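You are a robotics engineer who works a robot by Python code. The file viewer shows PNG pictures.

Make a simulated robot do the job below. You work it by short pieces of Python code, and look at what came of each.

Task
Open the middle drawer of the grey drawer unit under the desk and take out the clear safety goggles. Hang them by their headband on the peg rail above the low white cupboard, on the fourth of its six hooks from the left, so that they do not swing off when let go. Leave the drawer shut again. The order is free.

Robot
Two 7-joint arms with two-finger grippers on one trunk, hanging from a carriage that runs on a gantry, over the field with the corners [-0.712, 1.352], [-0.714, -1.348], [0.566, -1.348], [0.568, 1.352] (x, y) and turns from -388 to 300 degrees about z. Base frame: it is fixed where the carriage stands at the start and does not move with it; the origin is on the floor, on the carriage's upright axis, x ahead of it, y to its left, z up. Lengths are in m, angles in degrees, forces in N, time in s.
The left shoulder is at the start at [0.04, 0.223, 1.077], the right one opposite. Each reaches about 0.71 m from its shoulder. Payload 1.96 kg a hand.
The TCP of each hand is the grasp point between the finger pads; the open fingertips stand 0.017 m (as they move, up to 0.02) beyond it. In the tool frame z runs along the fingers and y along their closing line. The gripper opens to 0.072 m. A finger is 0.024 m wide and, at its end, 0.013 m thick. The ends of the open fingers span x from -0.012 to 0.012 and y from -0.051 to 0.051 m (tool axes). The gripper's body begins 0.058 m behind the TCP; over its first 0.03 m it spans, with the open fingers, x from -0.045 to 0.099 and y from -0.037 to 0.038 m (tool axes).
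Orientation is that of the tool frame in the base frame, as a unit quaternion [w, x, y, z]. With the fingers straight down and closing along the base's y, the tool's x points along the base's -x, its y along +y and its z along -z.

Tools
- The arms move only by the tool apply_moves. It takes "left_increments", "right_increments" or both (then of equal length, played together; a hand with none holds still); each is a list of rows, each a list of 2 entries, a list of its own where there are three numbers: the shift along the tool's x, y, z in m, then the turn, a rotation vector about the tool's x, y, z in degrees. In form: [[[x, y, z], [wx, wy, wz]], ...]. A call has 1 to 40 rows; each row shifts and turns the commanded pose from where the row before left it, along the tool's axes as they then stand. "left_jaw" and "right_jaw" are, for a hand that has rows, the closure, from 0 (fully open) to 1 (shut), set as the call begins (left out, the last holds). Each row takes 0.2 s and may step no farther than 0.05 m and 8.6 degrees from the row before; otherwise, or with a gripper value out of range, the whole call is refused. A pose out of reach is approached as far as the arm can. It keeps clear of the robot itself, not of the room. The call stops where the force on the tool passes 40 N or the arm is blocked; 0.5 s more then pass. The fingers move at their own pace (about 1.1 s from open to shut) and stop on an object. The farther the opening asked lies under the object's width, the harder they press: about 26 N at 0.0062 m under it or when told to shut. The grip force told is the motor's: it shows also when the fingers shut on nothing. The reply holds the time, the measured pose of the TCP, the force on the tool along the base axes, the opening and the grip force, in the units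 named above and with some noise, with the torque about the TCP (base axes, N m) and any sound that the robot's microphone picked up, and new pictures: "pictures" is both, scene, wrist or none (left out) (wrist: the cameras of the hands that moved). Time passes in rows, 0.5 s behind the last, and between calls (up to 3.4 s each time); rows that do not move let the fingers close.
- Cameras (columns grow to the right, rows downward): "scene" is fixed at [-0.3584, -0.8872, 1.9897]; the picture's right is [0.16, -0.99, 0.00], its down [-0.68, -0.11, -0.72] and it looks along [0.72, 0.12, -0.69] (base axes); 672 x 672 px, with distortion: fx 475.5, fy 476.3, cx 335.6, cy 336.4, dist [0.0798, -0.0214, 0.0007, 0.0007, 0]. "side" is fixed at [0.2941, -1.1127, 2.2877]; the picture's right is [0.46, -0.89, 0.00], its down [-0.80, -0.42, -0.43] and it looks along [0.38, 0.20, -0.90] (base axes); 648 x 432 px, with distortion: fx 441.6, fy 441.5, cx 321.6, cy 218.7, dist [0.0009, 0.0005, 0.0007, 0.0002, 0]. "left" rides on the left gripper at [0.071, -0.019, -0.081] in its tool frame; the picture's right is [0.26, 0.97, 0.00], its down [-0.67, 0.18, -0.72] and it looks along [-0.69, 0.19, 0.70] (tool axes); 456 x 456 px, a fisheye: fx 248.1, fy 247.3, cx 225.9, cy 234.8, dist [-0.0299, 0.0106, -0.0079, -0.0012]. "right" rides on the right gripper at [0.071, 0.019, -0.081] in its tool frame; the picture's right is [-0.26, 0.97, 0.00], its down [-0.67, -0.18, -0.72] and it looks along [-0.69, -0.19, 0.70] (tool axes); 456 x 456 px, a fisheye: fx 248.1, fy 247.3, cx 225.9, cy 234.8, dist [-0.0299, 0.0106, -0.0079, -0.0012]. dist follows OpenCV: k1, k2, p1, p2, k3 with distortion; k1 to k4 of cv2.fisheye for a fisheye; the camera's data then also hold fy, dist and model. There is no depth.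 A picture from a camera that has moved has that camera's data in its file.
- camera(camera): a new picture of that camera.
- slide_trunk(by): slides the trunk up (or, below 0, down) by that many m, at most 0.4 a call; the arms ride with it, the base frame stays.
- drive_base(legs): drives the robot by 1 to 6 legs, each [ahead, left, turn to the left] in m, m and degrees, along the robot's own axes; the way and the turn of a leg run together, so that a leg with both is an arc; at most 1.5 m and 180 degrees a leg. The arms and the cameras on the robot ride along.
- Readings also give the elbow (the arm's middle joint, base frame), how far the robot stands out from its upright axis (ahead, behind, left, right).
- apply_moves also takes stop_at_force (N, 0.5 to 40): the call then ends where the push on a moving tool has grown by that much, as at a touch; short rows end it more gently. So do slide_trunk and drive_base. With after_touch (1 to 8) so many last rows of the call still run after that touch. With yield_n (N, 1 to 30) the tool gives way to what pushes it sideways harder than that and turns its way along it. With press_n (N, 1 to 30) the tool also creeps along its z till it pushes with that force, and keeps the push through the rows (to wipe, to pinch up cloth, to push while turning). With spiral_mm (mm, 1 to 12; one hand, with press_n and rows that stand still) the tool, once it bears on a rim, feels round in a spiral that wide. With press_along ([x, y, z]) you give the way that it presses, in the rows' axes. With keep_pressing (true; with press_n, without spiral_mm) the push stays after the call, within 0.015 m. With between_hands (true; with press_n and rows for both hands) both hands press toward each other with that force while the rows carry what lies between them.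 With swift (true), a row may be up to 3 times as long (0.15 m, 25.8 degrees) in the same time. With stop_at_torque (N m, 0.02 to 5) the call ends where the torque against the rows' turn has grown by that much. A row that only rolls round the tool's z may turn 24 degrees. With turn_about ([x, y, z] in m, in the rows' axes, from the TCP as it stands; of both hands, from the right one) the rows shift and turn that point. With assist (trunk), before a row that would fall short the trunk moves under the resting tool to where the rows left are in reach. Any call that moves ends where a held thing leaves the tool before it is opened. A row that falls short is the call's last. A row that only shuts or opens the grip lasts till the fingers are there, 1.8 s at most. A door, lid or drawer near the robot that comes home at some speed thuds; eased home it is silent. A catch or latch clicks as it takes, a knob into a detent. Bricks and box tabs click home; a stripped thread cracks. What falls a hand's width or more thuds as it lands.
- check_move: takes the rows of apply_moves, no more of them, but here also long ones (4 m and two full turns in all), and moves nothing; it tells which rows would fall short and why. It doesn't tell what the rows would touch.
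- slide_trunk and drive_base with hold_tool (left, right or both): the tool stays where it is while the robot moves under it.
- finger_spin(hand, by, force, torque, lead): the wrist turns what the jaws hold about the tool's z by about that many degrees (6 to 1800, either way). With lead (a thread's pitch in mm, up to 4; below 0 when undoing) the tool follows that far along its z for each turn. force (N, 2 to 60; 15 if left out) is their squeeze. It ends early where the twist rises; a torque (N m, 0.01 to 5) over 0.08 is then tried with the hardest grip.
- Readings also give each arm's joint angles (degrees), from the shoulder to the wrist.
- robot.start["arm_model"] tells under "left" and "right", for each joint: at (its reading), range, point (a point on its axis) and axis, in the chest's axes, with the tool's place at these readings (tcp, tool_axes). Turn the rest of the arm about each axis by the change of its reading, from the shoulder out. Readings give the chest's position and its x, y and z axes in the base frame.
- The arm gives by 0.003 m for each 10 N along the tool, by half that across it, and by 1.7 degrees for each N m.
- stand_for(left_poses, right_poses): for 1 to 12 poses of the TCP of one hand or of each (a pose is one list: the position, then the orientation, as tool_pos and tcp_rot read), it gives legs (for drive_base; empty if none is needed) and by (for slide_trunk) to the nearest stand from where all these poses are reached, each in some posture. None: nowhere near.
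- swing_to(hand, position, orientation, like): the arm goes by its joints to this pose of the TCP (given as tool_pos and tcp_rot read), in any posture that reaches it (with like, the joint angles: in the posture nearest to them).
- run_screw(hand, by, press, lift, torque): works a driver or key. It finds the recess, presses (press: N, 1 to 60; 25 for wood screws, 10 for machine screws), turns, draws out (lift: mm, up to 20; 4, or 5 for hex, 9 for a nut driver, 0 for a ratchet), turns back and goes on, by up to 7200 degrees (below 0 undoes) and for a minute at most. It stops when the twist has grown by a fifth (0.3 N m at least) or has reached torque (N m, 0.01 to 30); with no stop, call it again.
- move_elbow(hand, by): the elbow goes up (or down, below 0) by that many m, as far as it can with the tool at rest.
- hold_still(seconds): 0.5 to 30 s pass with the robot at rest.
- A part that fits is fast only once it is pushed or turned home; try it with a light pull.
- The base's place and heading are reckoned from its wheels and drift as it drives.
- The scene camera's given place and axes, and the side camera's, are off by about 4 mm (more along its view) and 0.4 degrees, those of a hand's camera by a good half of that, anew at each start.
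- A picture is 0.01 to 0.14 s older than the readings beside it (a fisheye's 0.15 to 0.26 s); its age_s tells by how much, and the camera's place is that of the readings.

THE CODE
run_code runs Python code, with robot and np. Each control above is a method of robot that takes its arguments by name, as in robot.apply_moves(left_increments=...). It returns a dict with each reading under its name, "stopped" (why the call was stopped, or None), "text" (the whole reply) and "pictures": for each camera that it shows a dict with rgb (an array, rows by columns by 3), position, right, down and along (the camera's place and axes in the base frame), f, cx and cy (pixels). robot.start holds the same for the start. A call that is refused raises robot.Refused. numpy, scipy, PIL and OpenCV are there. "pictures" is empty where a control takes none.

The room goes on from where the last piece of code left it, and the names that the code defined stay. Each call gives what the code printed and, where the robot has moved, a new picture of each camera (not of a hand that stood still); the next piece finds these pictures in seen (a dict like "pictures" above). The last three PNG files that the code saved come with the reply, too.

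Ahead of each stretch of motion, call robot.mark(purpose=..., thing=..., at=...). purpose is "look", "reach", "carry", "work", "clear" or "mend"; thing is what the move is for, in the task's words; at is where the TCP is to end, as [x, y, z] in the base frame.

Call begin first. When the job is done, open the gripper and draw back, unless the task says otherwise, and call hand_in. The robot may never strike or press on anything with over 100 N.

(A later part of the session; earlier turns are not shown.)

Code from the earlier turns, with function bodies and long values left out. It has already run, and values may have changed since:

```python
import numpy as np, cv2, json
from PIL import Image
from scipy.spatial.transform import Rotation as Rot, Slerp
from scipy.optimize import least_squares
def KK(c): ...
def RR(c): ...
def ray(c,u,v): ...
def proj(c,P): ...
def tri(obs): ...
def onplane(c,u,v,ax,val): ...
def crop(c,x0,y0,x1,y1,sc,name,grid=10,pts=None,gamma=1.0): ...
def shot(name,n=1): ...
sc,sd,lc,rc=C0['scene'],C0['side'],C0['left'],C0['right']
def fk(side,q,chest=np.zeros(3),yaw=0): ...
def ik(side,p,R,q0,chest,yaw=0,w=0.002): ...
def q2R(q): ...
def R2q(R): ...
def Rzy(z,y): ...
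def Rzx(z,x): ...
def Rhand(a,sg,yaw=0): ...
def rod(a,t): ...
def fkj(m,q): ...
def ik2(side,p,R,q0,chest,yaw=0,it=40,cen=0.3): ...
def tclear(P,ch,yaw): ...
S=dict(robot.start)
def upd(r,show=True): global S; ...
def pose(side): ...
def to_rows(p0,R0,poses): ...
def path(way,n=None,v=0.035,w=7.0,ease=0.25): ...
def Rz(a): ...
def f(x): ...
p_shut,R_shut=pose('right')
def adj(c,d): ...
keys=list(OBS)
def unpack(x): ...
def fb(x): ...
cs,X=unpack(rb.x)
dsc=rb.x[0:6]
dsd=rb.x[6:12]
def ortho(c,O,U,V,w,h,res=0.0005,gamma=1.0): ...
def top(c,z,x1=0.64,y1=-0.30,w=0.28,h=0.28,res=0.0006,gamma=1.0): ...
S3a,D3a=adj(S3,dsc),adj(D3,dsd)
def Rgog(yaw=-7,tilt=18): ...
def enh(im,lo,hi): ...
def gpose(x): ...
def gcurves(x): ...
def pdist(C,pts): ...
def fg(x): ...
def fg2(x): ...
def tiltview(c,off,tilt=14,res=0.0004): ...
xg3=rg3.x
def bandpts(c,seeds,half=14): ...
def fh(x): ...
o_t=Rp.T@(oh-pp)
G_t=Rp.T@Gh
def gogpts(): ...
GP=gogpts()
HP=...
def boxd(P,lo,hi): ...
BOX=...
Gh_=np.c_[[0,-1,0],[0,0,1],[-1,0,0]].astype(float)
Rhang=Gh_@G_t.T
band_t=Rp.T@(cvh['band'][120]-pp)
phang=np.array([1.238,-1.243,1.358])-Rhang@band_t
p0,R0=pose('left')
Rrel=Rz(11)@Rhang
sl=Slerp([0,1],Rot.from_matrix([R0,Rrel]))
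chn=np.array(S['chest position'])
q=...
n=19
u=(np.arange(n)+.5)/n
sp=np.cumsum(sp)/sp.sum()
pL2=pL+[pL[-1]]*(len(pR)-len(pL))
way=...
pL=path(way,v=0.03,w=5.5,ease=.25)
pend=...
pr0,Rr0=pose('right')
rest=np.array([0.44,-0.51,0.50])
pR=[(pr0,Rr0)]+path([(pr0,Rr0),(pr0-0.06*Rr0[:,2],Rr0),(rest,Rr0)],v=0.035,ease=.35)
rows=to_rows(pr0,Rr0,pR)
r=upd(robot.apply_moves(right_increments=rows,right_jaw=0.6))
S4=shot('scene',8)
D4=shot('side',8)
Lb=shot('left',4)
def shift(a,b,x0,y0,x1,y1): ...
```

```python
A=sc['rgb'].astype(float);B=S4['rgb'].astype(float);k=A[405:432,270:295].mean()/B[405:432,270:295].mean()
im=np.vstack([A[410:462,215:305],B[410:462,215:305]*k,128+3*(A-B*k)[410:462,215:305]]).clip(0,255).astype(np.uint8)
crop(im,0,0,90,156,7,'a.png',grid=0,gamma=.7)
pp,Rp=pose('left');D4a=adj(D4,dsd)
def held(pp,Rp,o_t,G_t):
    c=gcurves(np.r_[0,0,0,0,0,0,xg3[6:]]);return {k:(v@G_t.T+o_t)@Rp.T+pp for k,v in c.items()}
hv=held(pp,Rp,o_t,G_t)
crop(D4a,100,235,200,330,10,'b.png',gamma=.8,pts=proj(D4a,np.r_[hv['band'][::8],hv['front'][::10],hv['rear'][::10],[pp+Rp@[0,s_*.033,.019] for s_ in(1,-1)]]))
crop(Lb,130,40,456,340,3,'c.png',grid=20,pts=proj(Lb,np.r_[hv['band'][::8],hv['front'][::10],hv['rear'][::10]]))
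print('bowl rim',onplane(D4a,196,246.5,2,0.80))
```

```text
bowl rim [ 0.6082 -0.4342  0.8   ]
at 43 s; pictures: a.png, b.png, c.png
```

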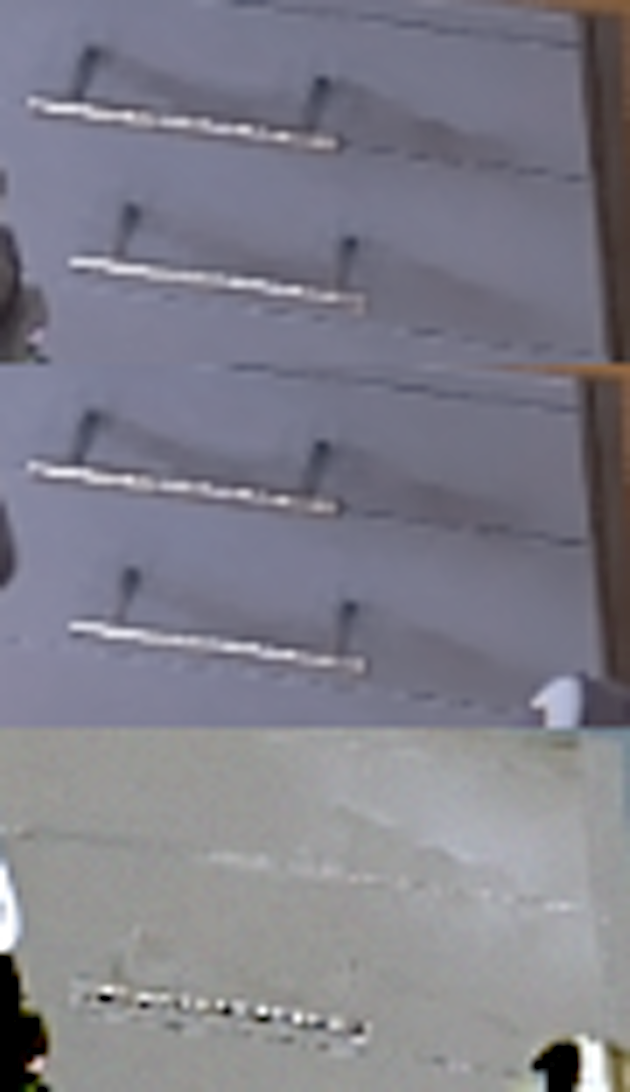

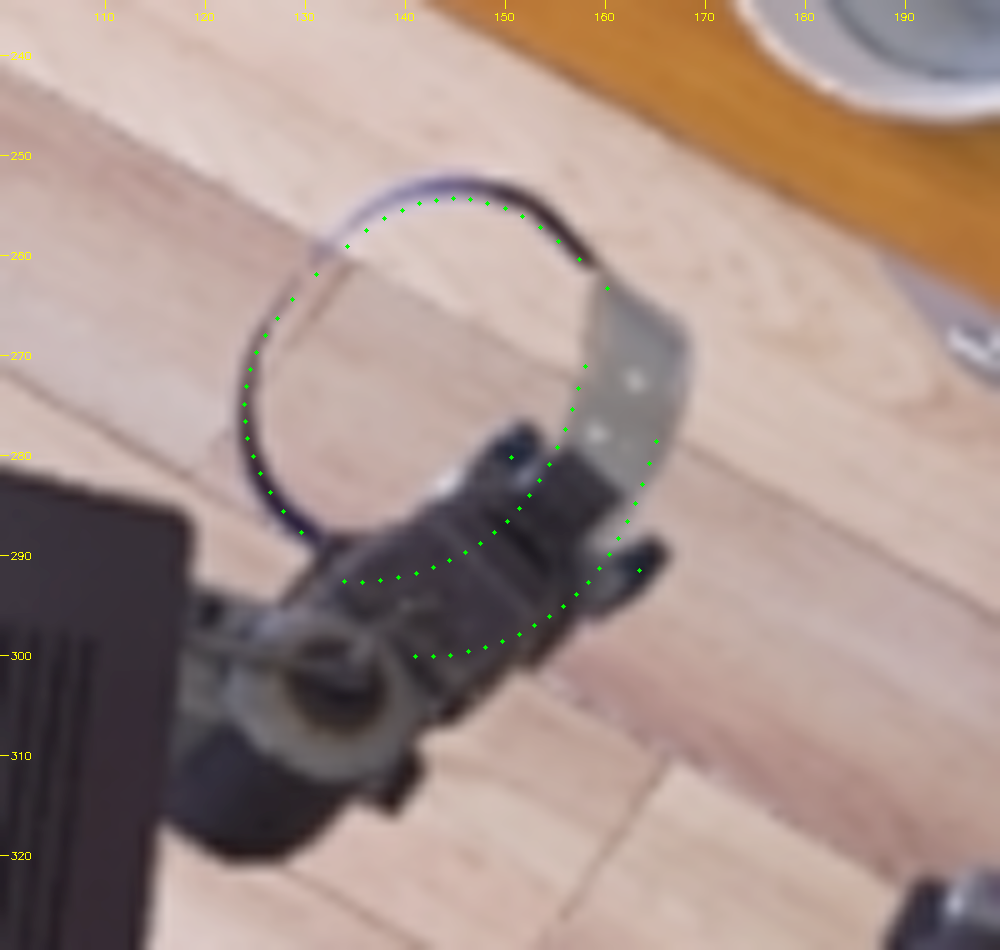

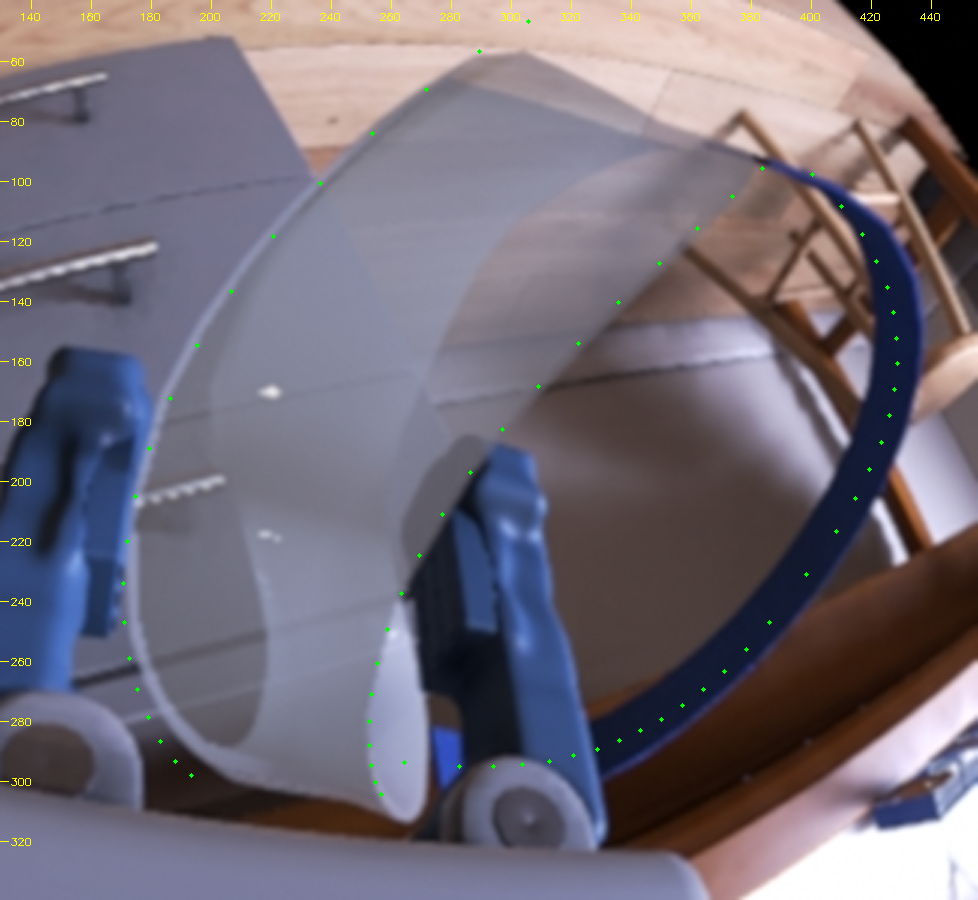

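```python
sca,sda=adj(sc,dsc),adj(sd,dsd)
for nme,o in {'cup FL':[(sca,361,333),(sda,317,228)],'cup FR':[(sca,596,360),(sda,528,325)],'box BL':[(sca,471,249),(sda,458,172)],'box FR':[(sca,598,291),(sda,554,275)],'box FL':[(sca,470,277),(sda,433,224)]}.items(): print(nme,*tri(o))
x1,y1,h1=0.47,-1.31,-21.
x0_,y0_,h0=S['robot x, y, heading'];d=Rz(-(h0+h1)/2)@np.array([x1-x0_,y1-y0_,0]);leg=[float(d[0]),float(d[1]),h1-h0];print(leg)
robot.mark(purpose='carry',thing='clear safety goggles',at=phang.tolist())
r=upd(robot.slide_trunk(by=0.4),False);print(r['stopped'],r['left_gripper_width'])
if not r['stopped']:
    r=upd(robot.slide_trunk(by=0.08),False);print(r['stopped'],r['chest position'])
if not r['stopped']:
    r=upd(robot.drive_base(legs=[leg]))
```

```text
cup FL [ 0.8745 -0.7864  0.8044] [ 0.5775  0.282  -0.488  -0.44  ]
cup FR [ 0.8965 -1.5858  0.7778] [-0.4137 -0.1299  0.3214  0.3152]
box BL [ 1.2306 -1.1567  0.9618] [ 0.7788  0.3437 -0.5836 -0.5399]
box FR [ 0.9998 -1.543   0.9886] [ 1.0111  0.3411 -0.7455 -0.7267]
box FL [ 0.9801 -1.1427  1.0112] [ 3.6041  1.5458 -2.7693 -2.5745]
[0.6250777513531379, -0.7904022550342987, -11.9]
None 0.0462
None [0.0704, -0.3839, 1.175]
clock: 55.9
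left_tool_pos: [0.8484, -1.3038, 1.1025]
left_tcp_rot: [0.201, 0.221, 0.941, 0.158]
left_contact_force: [-0.2, -1.2, -0.8]
left_wrist_torque: [-0.04, 0.03, 0.0]
left_gripper_width: 0.0458
left_finger_force: 24.4
left_joint angles: [151.6, 5.6, 58.9, 120.1, 69.9, -28.5, 2.5]
left_elbow: [0.7244, -1.1568, 1.3983]
right_tool_pos: [0.8126, -1.5032, 0.9806]
right_tcp_rot: [0.389, -0.597, 0.637, -0.294]
right_contact_force: [-0.1, 1.1, 0.2]
right_wrist_torque: [0.01, 0.0, 0.0]
right_gripper_width: 0.0288
right_finger_force: 0.1
right_joint angles: [127.1, 13.8, 28.6, 136.5, 3.6, 57.4, -112.4]
right_elbow: [0.6268, -1.6503, 1.3091]
trunk travel left (down, up): [-0.498, 0.342]
robot x, y, heading: [0.4808, -1.2995, -20.7]
stands out: [0.416, 0.094, 0.296, 0.337]
chest position: [0.478, -1.3038, 1.1754]
chest axes: [[0.9361, -0.3516, -0.0002], [0.3516, 0.9361, 0.0003], [0.0001, -0.0004, 1.0]]
at 56 s; pictures: scene, right, left, side
```

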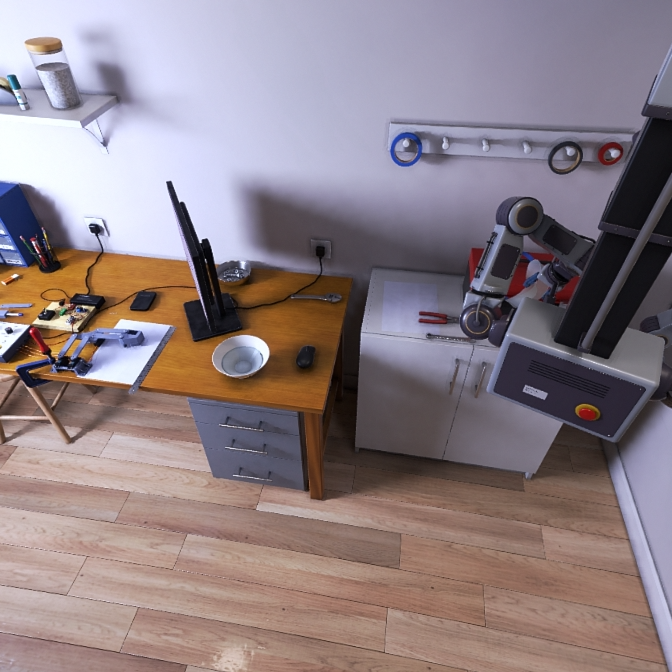

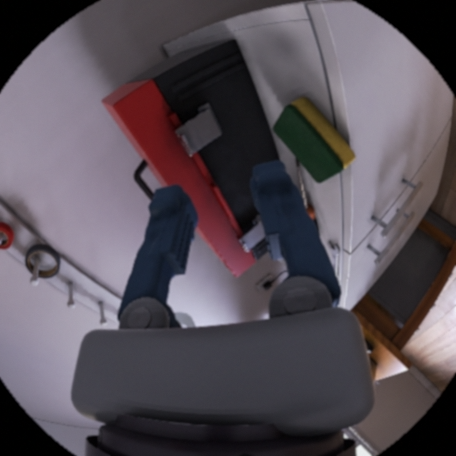

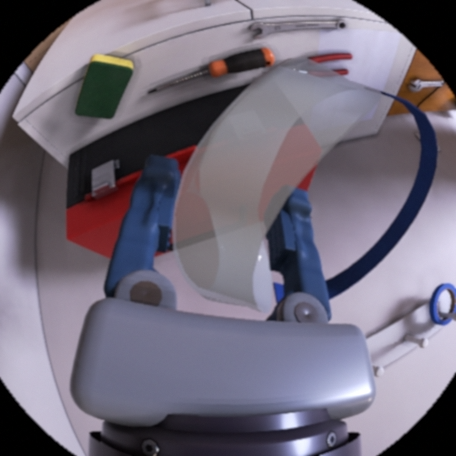

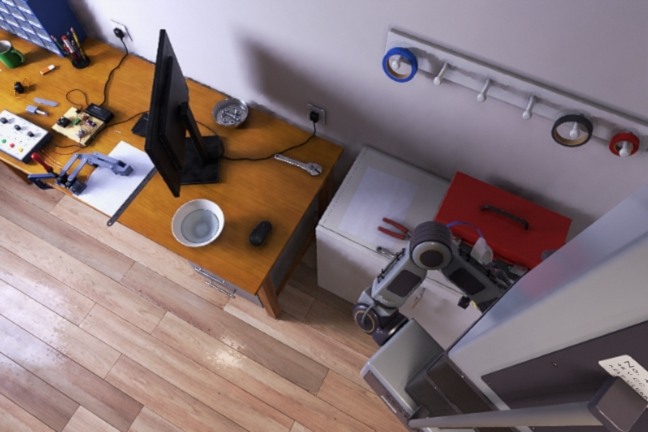

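```python
Lc=shot('left',8);Rc=shot('right',8)
PEG=np.array([X[keys.index('peg%d'%i)] for i in range(1,7)]);print(PEG)
print(proj(Rc,PEG),proj(Lc,PEG))
crop(Rc,0,190,150,350,6,'a.png',pts=proj(Rc,PEG),gamma=.7)
crop(Lc,360,270,456,400,7,'b.png',pts=proj(Lc,PEG),gamma=.9)
crop(sda,505,85,605,155,10,'c.png')
```

```text
[[ 1.2043 -0.8671  1.3557]
 [ 1.203  -0.9925  1.355 ]
 [ 1.203  -1.1182  1.3535]
 [ 1.2026 -1.2425  1.354 ]
 [ 1.2014 -1.3672  1.3546]
 [ 1.2029 -1.4934  1.3538]]
[[153.6988 343.7016]
 [131.2412 333.8783]
 [103.9672 320.104 ]
 [ 71.4367 302.3404]
 [ 34.096  278.9456]
 [ -5.6602 247.6743]] [[455.8266 316.7088]
 [422.4076 343.3003]
 [376.5226 371.5337]
 [319.9399 398.5485]
 [256.6283 419.4799]
 [194.2287 430.5053]]
at 56 s; pictures: a.png, b.png, c.png
```

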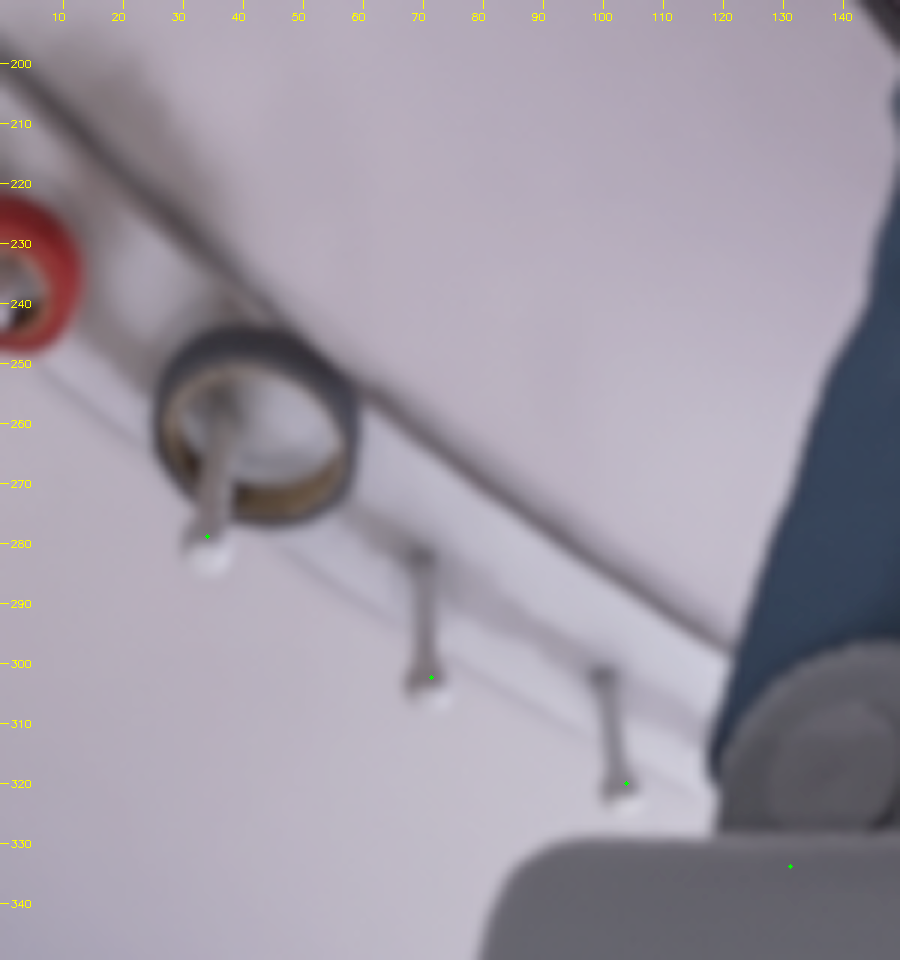

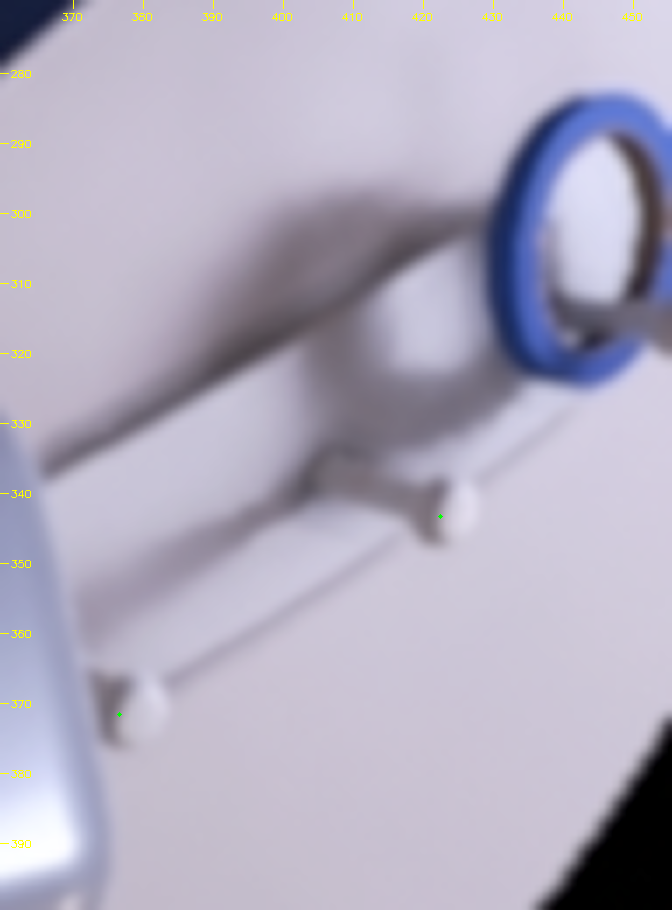

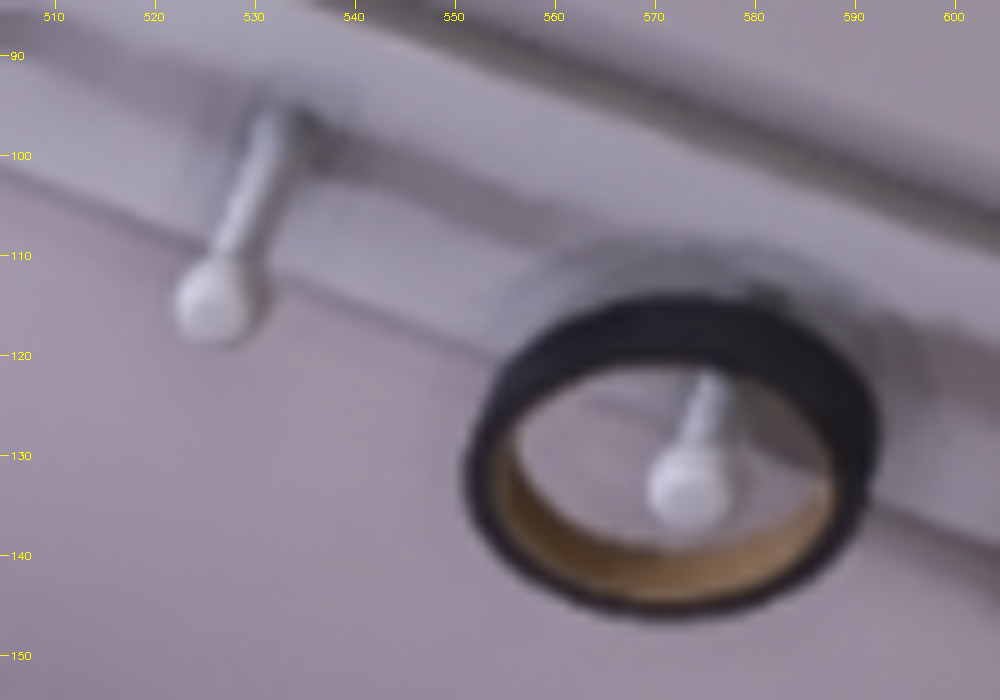

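```python
BASE=np.array([1.2755,-1.2435,1.347])
def fd(x):
    t=x[:3];b=x[3:6];k4=PEG[3]+t;dy=np.array([0,0.125,0]);B=k4+b
    r=[proj(Rc,k4-dy)-[34,281],proj(Rc,k4)-[71,304],proj(Rc,k4+dy)-[103,321.5],proj(Rc,B-dy)-[37,257],proj(Rc,B)-[70,282],proj(Rc,B+dy)-[100,302],
       proj(Lc,k4+2*dy)-[423.5,342.5],proj(Lc,k4+dy)-[378.5,371],proj(Lc,B+2*dy)-[406.5,337.5],
       (proj(sda,PEG[3]+b)-[533,97])*2,(proj(sca,PEG[3]+b)-[524.3,142])*2,t/0.008]
    return np.concatenate(r)
rd=least_squares(fd,np.r_[0,0,0,.073,0,-.007],x_scale=.003);print(rd.x,rd.fun.round(1))
drift=rd.x[:3];knob=PEG[3]+drift;pbase=knob+rd.x[3:6];print('knob',knob,'base',pbase)
th=np.linspace(0,2*np.pi,360)
def circ(x,y,z,r_): return np.c_[x+0*th,y+r_*np.cos(th),z+r_*np.sin(th)]
def ft(x):
    xf,xb,y,z,ri,ro=x
    r=[pdist(proj(sda,circ(xf,y,z,ri)),[(573,121),(553.7,133),(571,144.7),(588,135),(560,124),(584,125)]),
       pdist(proj(sda,circ(xf,y,z,ro)),[(551,133),(571,146.7),(557,142.5),(586,142.3)]),
       pdist(proj(sda,circ(xb,y,z,ri)),[(573,139.5),(560,134.5),(583,137)]),pdist(proj(sda,circ(xb,y,z,ro)),[(572,114),(560,117),(586,118)]),
       pdist(proj(Rc,circ(xf,y,z,ri)+drift),[(27.3,262),(40,250.3),(57.3,263),(46,275.7)])*.7,pdist(proj(Rc,circ(xb,y,z,ro)+drift),[(40,243.3),(52,247.5)])*.7,
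       pdist(proj(sca,circ(xf,y,z,ri)),[(551.3,162),(570,145),(579,153),(561,171)])]
    return np.concatenate(r)
rt=least_squares(ft,[1.24,1.26,-1.367,1.318,.038,.045],x_scale=.003,loss='soft_l1');print('tape',rt.x,rt.fun.round(1))
tape=rt.x.copy();tape[[0,1]]+=drift[0];tape[2]+=drift[1];tape[3]+=drift[2]
print('knob radius',4.7*np.linalg.norm(knob-sda['position'])/441.6*np.cos(np.radians(27)),'shaft',2.4*1.3/441.6*.9)
print('rail top front',onplane(sda,560,92,0,pbase[0]-drift[0]),'wall x',onplane(sda,560,87.5,2,onplane(sda,560,92,0,pbase[0]-drift[0])[2]),'rail bottom',onplane(sda,540,115.5,0,pbase[0]-drift[0]))
```

```text
[-0.0036  0.001   0.0009  0.0745 -0.0018 -0.0084] [ 0.2 -1.1  0.6 -0.3  1.3  0.1  0.2  1.1  0.8  0.4  1.  -0.4  0.2  0.7
 -0.3  1.1 -1.3  0.8  0.5 -0.1 -0.3  0.3 -0.5  0.1  0.1]
knob [ 1.199  -1.2416  1.3549] base [ 1.2734 -1.2434  1.3465]
tape [ 1.2283  1.246  -1.3696  1.3214  0.0408  0.0491] [-1.1 -0.  -1.  -0.1  0.3 -1.2  0.6 -0.9 -0.8  0.2 -0.6  0.3  0.1 -0.6
  0.2 -0.4  1.   0.3 -0.5  1.   0.6  0.7  0.3  0.1  1.1 -0.4]
knob radius 0.012367329564727822 shaft 0.006358695652173913
rail top front [ 1.277  -1.2945  1.3916] wall x [ 1.2919 -1.2906  1.3916] rail bottom [ 1.277  -1.2871  1.2919]
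at 56 s; pictures: none, as the robot has not moved
```

```python
def tcp_for(bandtop,R=None):
    R=Rhang if R is None else R
    return np.array(bandtop)-R@band_t
p0,R0=pose('left');chn=np.array(S['chest position']);yw=np.degrees(np.arctan2(S['chest axes'][0][1],S['chest axes'][0][0]));print(yw)
pre=tcp_for([1.15,-1.228,1.381]);pin=tcp_for([1.243,-1.228,1.379]);pdn=tcp_for([1.243,-1.234,1.357]);print(pre,pin,pdn)
sl=Slerp([0,1],Rot.from_matrix([R0,Rhang]))
pL=path([(p0,R0),(np.array([0.98,-1.262,1.195]),sl(0.55).as_matrix()),(pre,Rhang)],v=0.03,w=5.5,ease=.28)
q=S['left_joint angles']
for i,(p_,R_) in enumerate(pL+[(pin,Rhang),(pdn,Rhang)]):
    G=(GP@G_t.T+o_t)@R_.T+p_
    q,e,mar,P=ik2('left',p_,R_,q,chn,yw,it=10,cen=.05)
    if i%2==0 or i>=len(pL)-1: print(p_,'box',round(boxd(G,[.97,-1.56,.8],[1.25,-1.14,1.04]),3),'xmax',G[:,0].max().round(3),q.round(0),round(e,4))
ck=robot.check_move(left_increments=to_rows(p0,R0,pL+[(pin,Rhang),(pdn,Rhang)]))['text'];print(len(pL),ck)
if ck.startswith('every row'):
    robot.mark(purpose='carry',thing='clear safety goggles',at=pdn.tolist())
    r=upd(robot.apply_moves(left_increments=to_rows(p0,R0,pL)))
```

```text
-20.58622347979767
[ 1.1315 -1.2398  1.242 ] [ 1.2245 -1.2398  1.24  ] [ 1.2245 -1.2458  1.218 ]
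[ 0.8496 -1.3032  1.1038] box 0.063 xmax 0.956 [152.   5.  58. 120.  69. -28.   2.] 0.0
[ 0.8591 -1.2988  1.1136] box 0.066 xmax 0.965 [154.   4.  56. 119.  70. -28.  -1.] 0.0
[ 0.8798 -1.2903  1.1326] box 0.071 xmax 0.984 [157.   1.  53. 118.  71. -25.  -8.] 0.0
[ 0.9118 -1.2794  1.1568] box 0.07 xmax 1.011 [159.  -2.  47. 116.  72. -19. -17.] 0.0
[ 0.9473 -1.2696  1.1786] box 0.079 xmax 1.038 [159.  -3.  42. 114.  71. -11. -25.] 0.0
[ 0.9855 -1.2609  1.1975] box 0.106 xmax 1.064 [158.  -5.  35. 112.  70.  -0. -32.] 0.0
[ 1.0279 -1.2531  1.2141] box 0.131 xmax 1.1 [154.  -5.  28. 108.  67.  12. -40.] 0.0
[ 1.0746 -1.2463  1.2286] box 0.154 xmax 1.139 [150.  -3.  21. 102.  61.  24. -50.] 0.0
[ 1.1106 -1.242   1.2376] box 0.169 xmax 1.169 [145.  -2.  16.  95.  54.  33. -59.] 0.0
[ 1.1292 -1.2401  1.2416] box 0.176 xmax 1.184 [143.  -0.  14.  92.  50.  37. -64.] 0.0
[ 1.1315 -1.2398  1.242 ] box 0.177 xmax 1.186 [143.   0.  14.  91.  49.  37. -65.] 0.0
[ 1.2245 -1.2398  1.24  ] box 0.175 xmax 1.279 [125.   2.   8.  57.  34.  26. -81.] 0.0
[ 1.2245 -1.2458  1.218 ] box 0.153 xmax 1.279 [122.   1.   9.  57.  35.  29. -80.] 0.0
20 every row is in reach
clock: 60.2
left_tool_pos: [1.1316, -1.2414, 1.242]
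left_tcp_rot: [0.5, 0.433, 0.527, 0.533]
left_contact_force: [0.1, -0.3, -0.7]
left_wrist_torque: [0.0, 0.0, 0.0]
left_gripper_width: 0.0458
left_finger_force: 23.7
left_joint angles: [143.2, -4.9, 8.3, 91.6, 46.9, 33.9, -59.8]
left_elbow: [0.7504, -1.1968, 1.3679]
right_tool_pos: [0.8113, -1.5032, 0.9819]
right_tcp_rot: [0.388, -0.597, 0.637, -0.294]
right_contact_force: [0.2, -1.0, -0.7]
right_wrist_torque: [0.03, -0.01, 0.03]
right_gripper_width: 0.0288
right_finger_force: 0.1
right_joint angles: [127.0, 13.8, 28.5, 136.5, 3.4, 57.5, -112.5]
right_elbow: [0.6268, -1.6497, 1.3091]
left joints allow a turn about the tool's z of: [60.0, -360.0]
trunk travel left (down, up): [-0.498, 0.342]
robot x, y, heading: [0.4808, -1.2998, -20.7]
stands out: [0.614, 0.094, 0.336, 0.337]
chest position: [0.4788, -1.3051, 1.1758]
chest axes: [[0.9361, -0.3517, 0.0], [0.3517, 0.9361, 0.0], [0.0, 0.0, 1.0]]
at 60 s; pictures: scene, left, side
```

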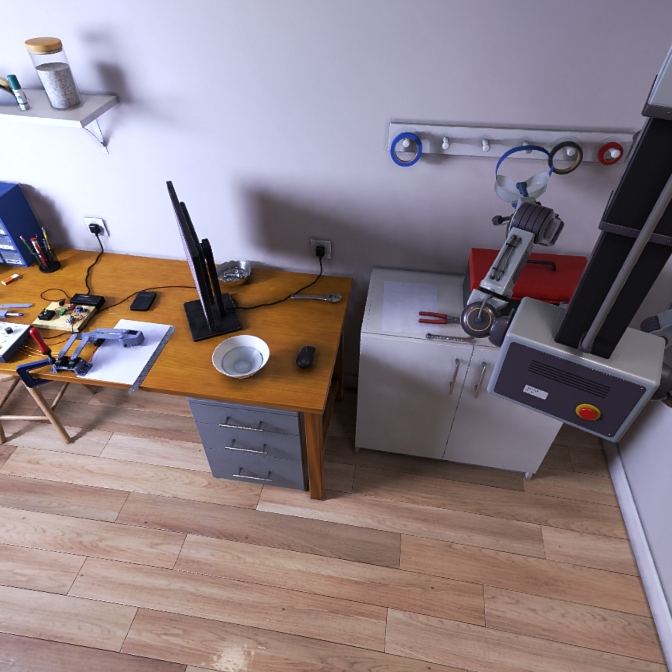

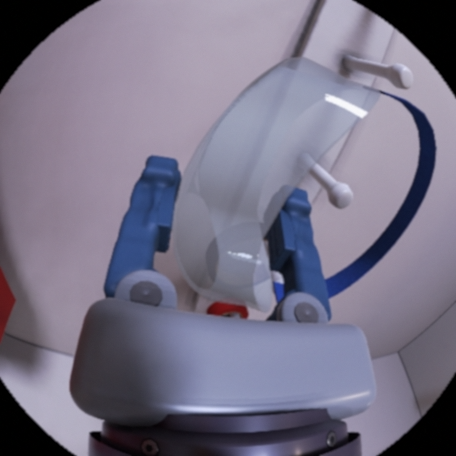

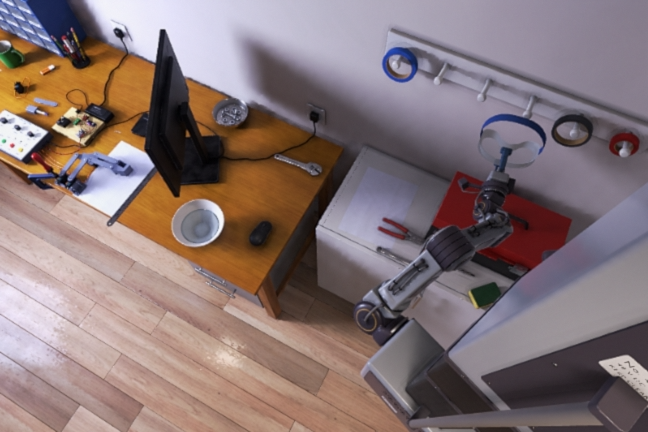

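```python
S5=adj(shot('scene',8),dsc);D5=adj(shot('side',8),dsd);Ld=shot('left',8);Rd_=shot('right',8)
pp,Rp=pose('left');hv=held(pp,Rp,o_t,G_t);print(hv['band'][120],hv['band'][0],hv['band'][-1])
mp=np.r_[hv['band'][::8],hv['front'][::14],hv['rear'][::14],[knob,pbase,knob+[0,.125,0],pbase+[0,.125,0]]]
crop(S5,480,130,590,215,9,'a.png',pts=proj(S5,mp-drift))
crop(D5,465,80,595,185,8,'b.png',pts=proj(D5,mp-drift))
crop(Rd_,20,230,140,350,5,'c1.png',pts=proj(Rd_,mp),gamma=.7)
crop(Ld,256,30,456,330,2,'c2.png',pts=proj(Ld,mp),grid=20)
Image.fromarray(np.hstack([np.array(Image.open('c1.png')),np.array(Image.open('c2.png'))])).save('c.png')
import os;os.remove('c1.png');os.remove('c2.png')
print(proj(Ld,[knob,pbase,knob+[0,.125,0],pbase+[0,.125,0]]))
```

```text
[ 1.1505 -1.2292  1.3809] [ 1.1506 -1.3123  1.2983] [ 1.1499 -1.1505  1.2979]
[[342.7531 201.4015]
 [303.5746 163.8653]
 [406.1298  76.7022]
 [350.0166  63.1001]]
at 60 s; pictures: a.png, b.png, c.png
```

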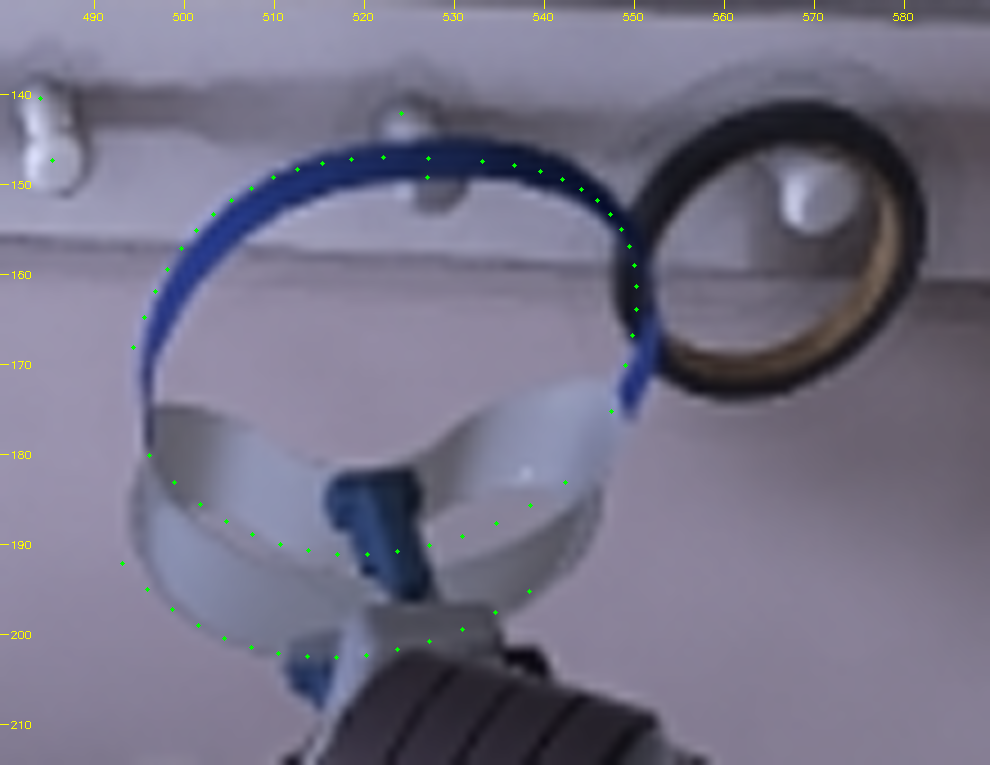

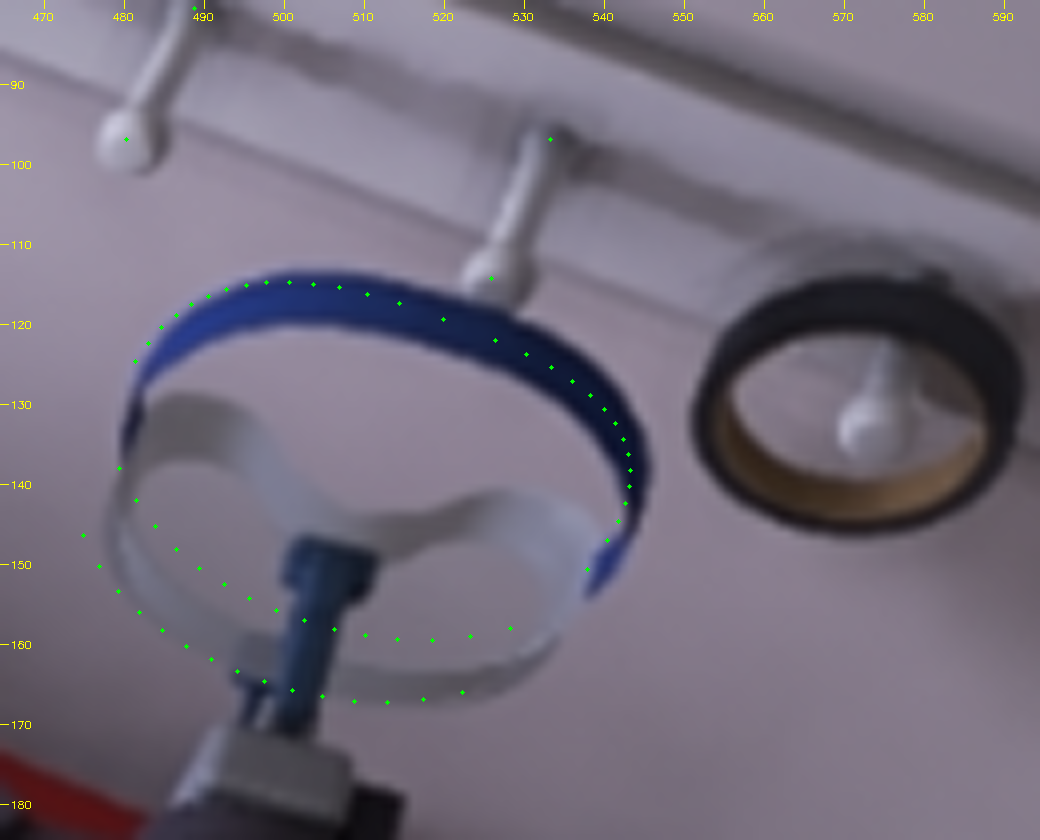

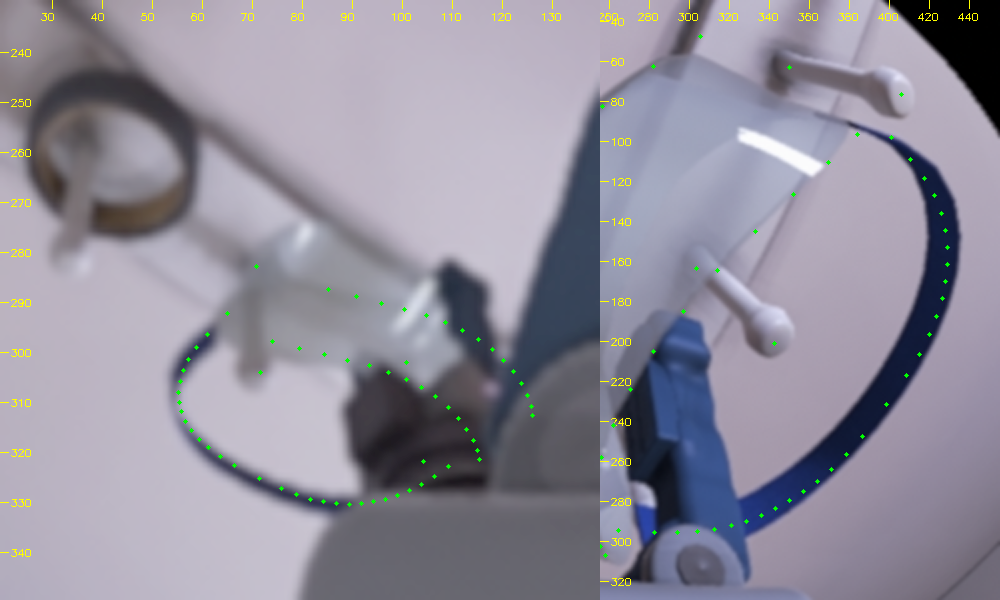

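```python
b_s=[(496,172),(497.5,164),(501,157.5),(507,152),(515,148.5),(526,147),(536,147.8),(544,151),(549,156),(551.6,166),(549.8,174)]
b_d=[(481,133),(484,124.5),(490,119.3),(499,116.7),(511,117.7),(523,121),(533,125.7),(541,132),(544.5,139),(543,146),(539.5,151.5)]
b_r=[(61,296.5),(56.2,302),(55,308),(57.5,315),(64,322.5),(74,328),(84,330.7)]
b_l=bandpts(Ld,[(396,96),(413,108),(424,126),(428,150),(423,182),(410,214),(390,241),(366,266),(342,282)])
Rd2=adj(Rd_,np.r_[-drift,0,0,0])
# left camera: set onto the fixed cameras' frame by the pegs it sees
K4=PEG[3];B4=PEG[3]+rd.x[3:6];dy=np.array([0,.125,0])
def fl(d):
    c=adj(Ld,d);return np.r_[proj(c,K4)-[340.5,195],proj(c,K4+dy)-[402,75],(proj(c,B4+dy)-[347,63])/2,(proj(c,B4)-[303,159])/3,d[:3]/.008,d[3:]/.008]
rl=least_squares(fl,np.zeros(6),x_scale=.003);print('left cam shift',rl.x[:3],np.degrees(rl.x[3:]),rl.fun[:8].round(1));Ld2=adj(Ld,rl.x)
tb2=np.linspace(-0.25,np.pi+0.25,300)
def band2(x):
    R=Rot.from_rotvec(np.radians(x[3:6])).as_matrix()@Gh_;a,b,n=x[6:9]
    c,s_=np.cos(tb2),np.sin(tb2)
    return np.c_[a*np.sign(c)*np.abs(c)**(2/n),b*np.sign(s_)*np.abs(s_)**(2/n),0*c]@R.T+x[:3]
def fb2(x):
    B=band2(x);return np.r_[pdist(proj(S5,B),b_s)/.4,pdist(proj(D5,B),b_d)/.4,pdist(proj(Rd2,B),b_r)/.7,pdist(proj(Ld2,B),b_l)/2.5,x[3]/3]
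rb2=least_squares(fb2,[1.154,-1.236,1.305,0,0,0,.081,.075,2.5],x_scale=[.003]*3+[2]*3+[.003,.003,.2]);print(rb2.x,np.sqrt(np.mean(rb2.fun**2)))
Bn=band2(rb2.x);top_=Bn[np.argmax(Bn[:,2])];print('top',top_,'right',Bn[np.argmin(Bn[:,1])],'left',Bn[np.argmax(Bn[:,1])],'knob',K4,'tape',rt.x)
def tapegap(B):
    return (np.hypot(B[:,1]-rt.x[2],B[:,2]-rt.x[3])-rt.x[5]).min()
for dy_,dz_ in[(0,0),(.003,0),(.005,0),(0,-.022),(-.002,-.022),(-.005,-.022),(-.008,-.022)]:
    B=Bn+[0,dy_,dz_];print(dy_,dz_,'tape gap',round(tapegap(B),4),'band over peg z',np.interp(K4[1],B[40:-40,1],B[40:-40,2]).round(4),'centre y',round(rb2.x[1]+dy_,4))
crop(D5,465,80,595,185,8,'b.png',pts=proj(D5,Bn[::8]))
```

```text
left cam shift [-0.0047 -0.0025 -0.003 ] [-0.1107 -0.0272 -0.1175] [ 0.2  0.3 -0.4 -0.2  0.4 -0.4 -0.1  0.3]
[ 1.1453 -1.236   1.318   2.5622  6.139   1.891   0.0806  0.0637  2.1878] 0.6443165568290623
top [ 1.1519 -1.2308  1.3814] right [ 1.1481 -1.3165  1.3178] left [ 1.1424 -1.1555  1.3182] knob [ 1.2026 -1.2425  1.354 ] tape [ 1.2283  1.246  -1.3696  1.3214  0.0408  0.0491]
0 0 tape gap 0.004 band over peg z 1.381 centre y -1.236
0.003 0 tape gap 0.007 band over peg z 1.3808 centre y -1.233
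0.005 0 tape gap 0.009 band over peg z 1.3806 centre y -1.231
0 -0.022 tape gap 0.0067 band over peg z 1.359 centre y -1.236
-0.002 -0.022 tape gap 0.0048 band over peg z 1.3591 centre y -1.238
-0.005 -0.022 tape gap 0.0018 band over peg z 1.3593 centre y -1.241
-0.008 -0.022 tape gap -0.0011 band over peg z 1.3594 centre y -1.244
at 60 s; pictures: b.png
```

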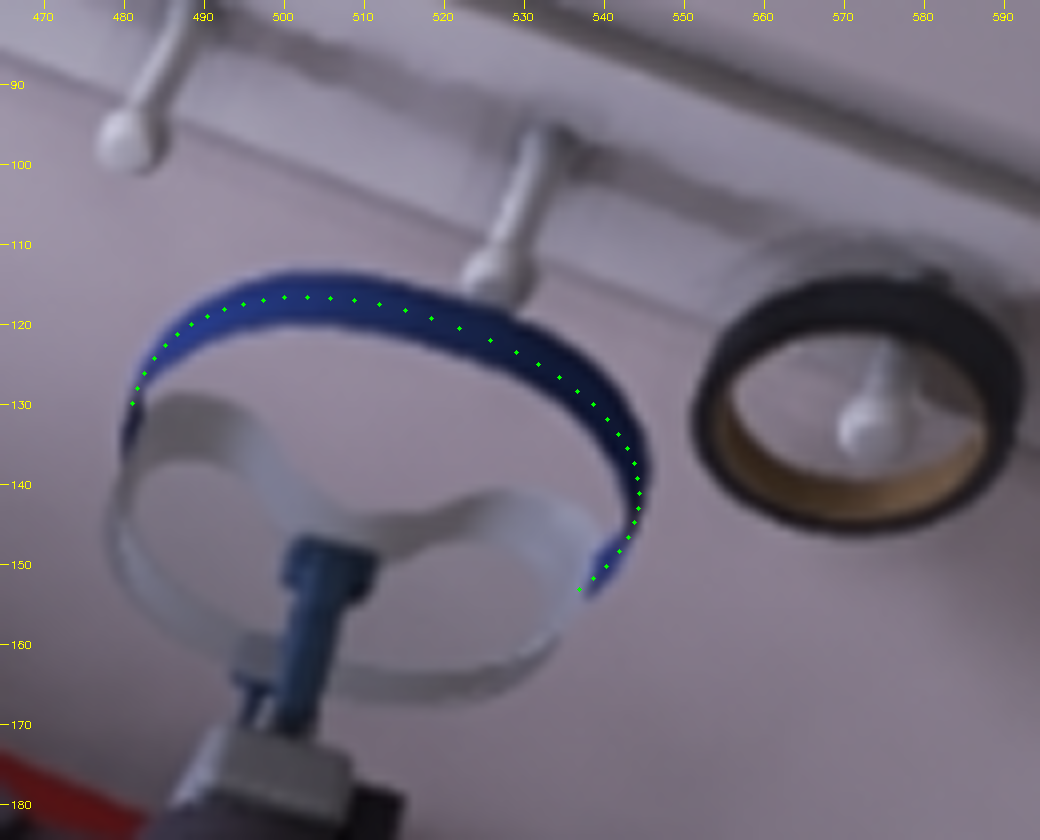

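```python
p0,R0=pose('left')
way=[(p0,R0),(p0+[0.045,0.005,-0.002],R0),(p0+[0.076,0.005,-0.004],R0),(p0+[0.088,0.002,-0.019],R0)]
pL=path(way,v=0.012,ease=.25);print(len(pL),np.array([p_-p0 for p_,_ in pL]))
robot.mark(purpose='carry',thing='clear safety goggles',at=(p0+[0.088,0.002,-0.025]).tolist())
r=upd(robot.apply_moves(left_increments=to_rows(p0,R0,pL)),False)
print(r['stopped'],r['left_tool_pos'],r['left_contact_force'],r['left_gripper_width'])
if not r['stopped'] and np.linalg.norm(r['left_contact_force'])<3:
    p1,R1=pose('left')
    r=upd(robot.apply_moves(left_increments=[[(R1.T@[0,0,-0.0012]).tolist(),[0,0,0]]]*9,stop_at_force=2))
S6=adj(shot('scene',6),dsc);D6=adj(shot('side',6),dsd);Le=shot('left',4);Re=shot('right',6)
crop(S6,480,120,590,205,9,'a.png');crop(D6,465,70,595,175,8,'b.png');crop(Re,20,230,140,350,7,'c.png',gamma=.7)
```

```text
11 [[ 0.0021  0.0004 -0.0001]
 [ 0.0084  0.0014 -0.0003]
 [ 0.0188  0.003  -0.0007]
 [ 0.0304  0.0043 -0.0013]
 [ 0.0421  0.005  -0.0018]
 [ 0.0537  0.005  -0.0024]
 [ 0.0654  0.005  -0.0029]
 [ 0.0769  0.005  -0.0042]
 [ 0.0842  0.0035 -0.0116]
 [ 0.0871  0.0024 -0.0171]
 [ 0.088   0.002  -0.019 ]]
None [1.2201, -1.2382, 1.2235] [0.2, -0.2, -0.6] 0.0458
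clock: 64.0
left_tool_pos: [1.2205, -1.2381, 1.2233]
left_tcp_rot: [0.501, 0.432, 0.527, 0.533]
left_contact_force: [-0.1, 0.3, 0.4]
left_wrist_torque: [0.0, -0.05, -0.03]
left_gripper_width: 0.0458
left_finger_force: 23.8
left_joint angles: [124.8, -2.4, 0.8, 61.0, 34.2, 25.9, -71.2]
left_elbow: [0.8057, -1.2014, 1.2994]
right_tool_pos: [0.8114, -1.5031, 0.9818]
right_tcp_rot: [0.388, -0.597, 0.637, -0.294]
right_contact_force: [0.0, 0.0, 0.4]
right_wrist_torque: [0.02, 0.02, -0.02]
right_gripper_width: 0.0288
right_finger_force: 0.1
right_joint angles: [127.0, 13.8, 28.5, 136.5, 3.4, 57.5, -112.6]
right_elbow: [0.6268, -1.6497, 1.3091]
left joints allow a turn about the tool's z of: [140.0, -360.0]
trunk travel left (down, up): [-0.499, 0.341]
robot x, y, heading: [0.4808, -1.2998, -20.7]
stands out: [0.696, 0.094, 0.369, 0.337]
chest position: [0.4789, -1.3051, 1.1758]
chest axes: [[0.9361, -0.3517, 0.0], [0.3517, 0.9361, 0.0], [-0.0001, 0.0, 1.0]]
stopped in row 3 (left hand): the force on the tool changed by as much as was asked; the commanded pose now lies on the row's line, as far along as the tool got
at 64 s; pictures: scene, left, side, a.png, b.png, c.png
```

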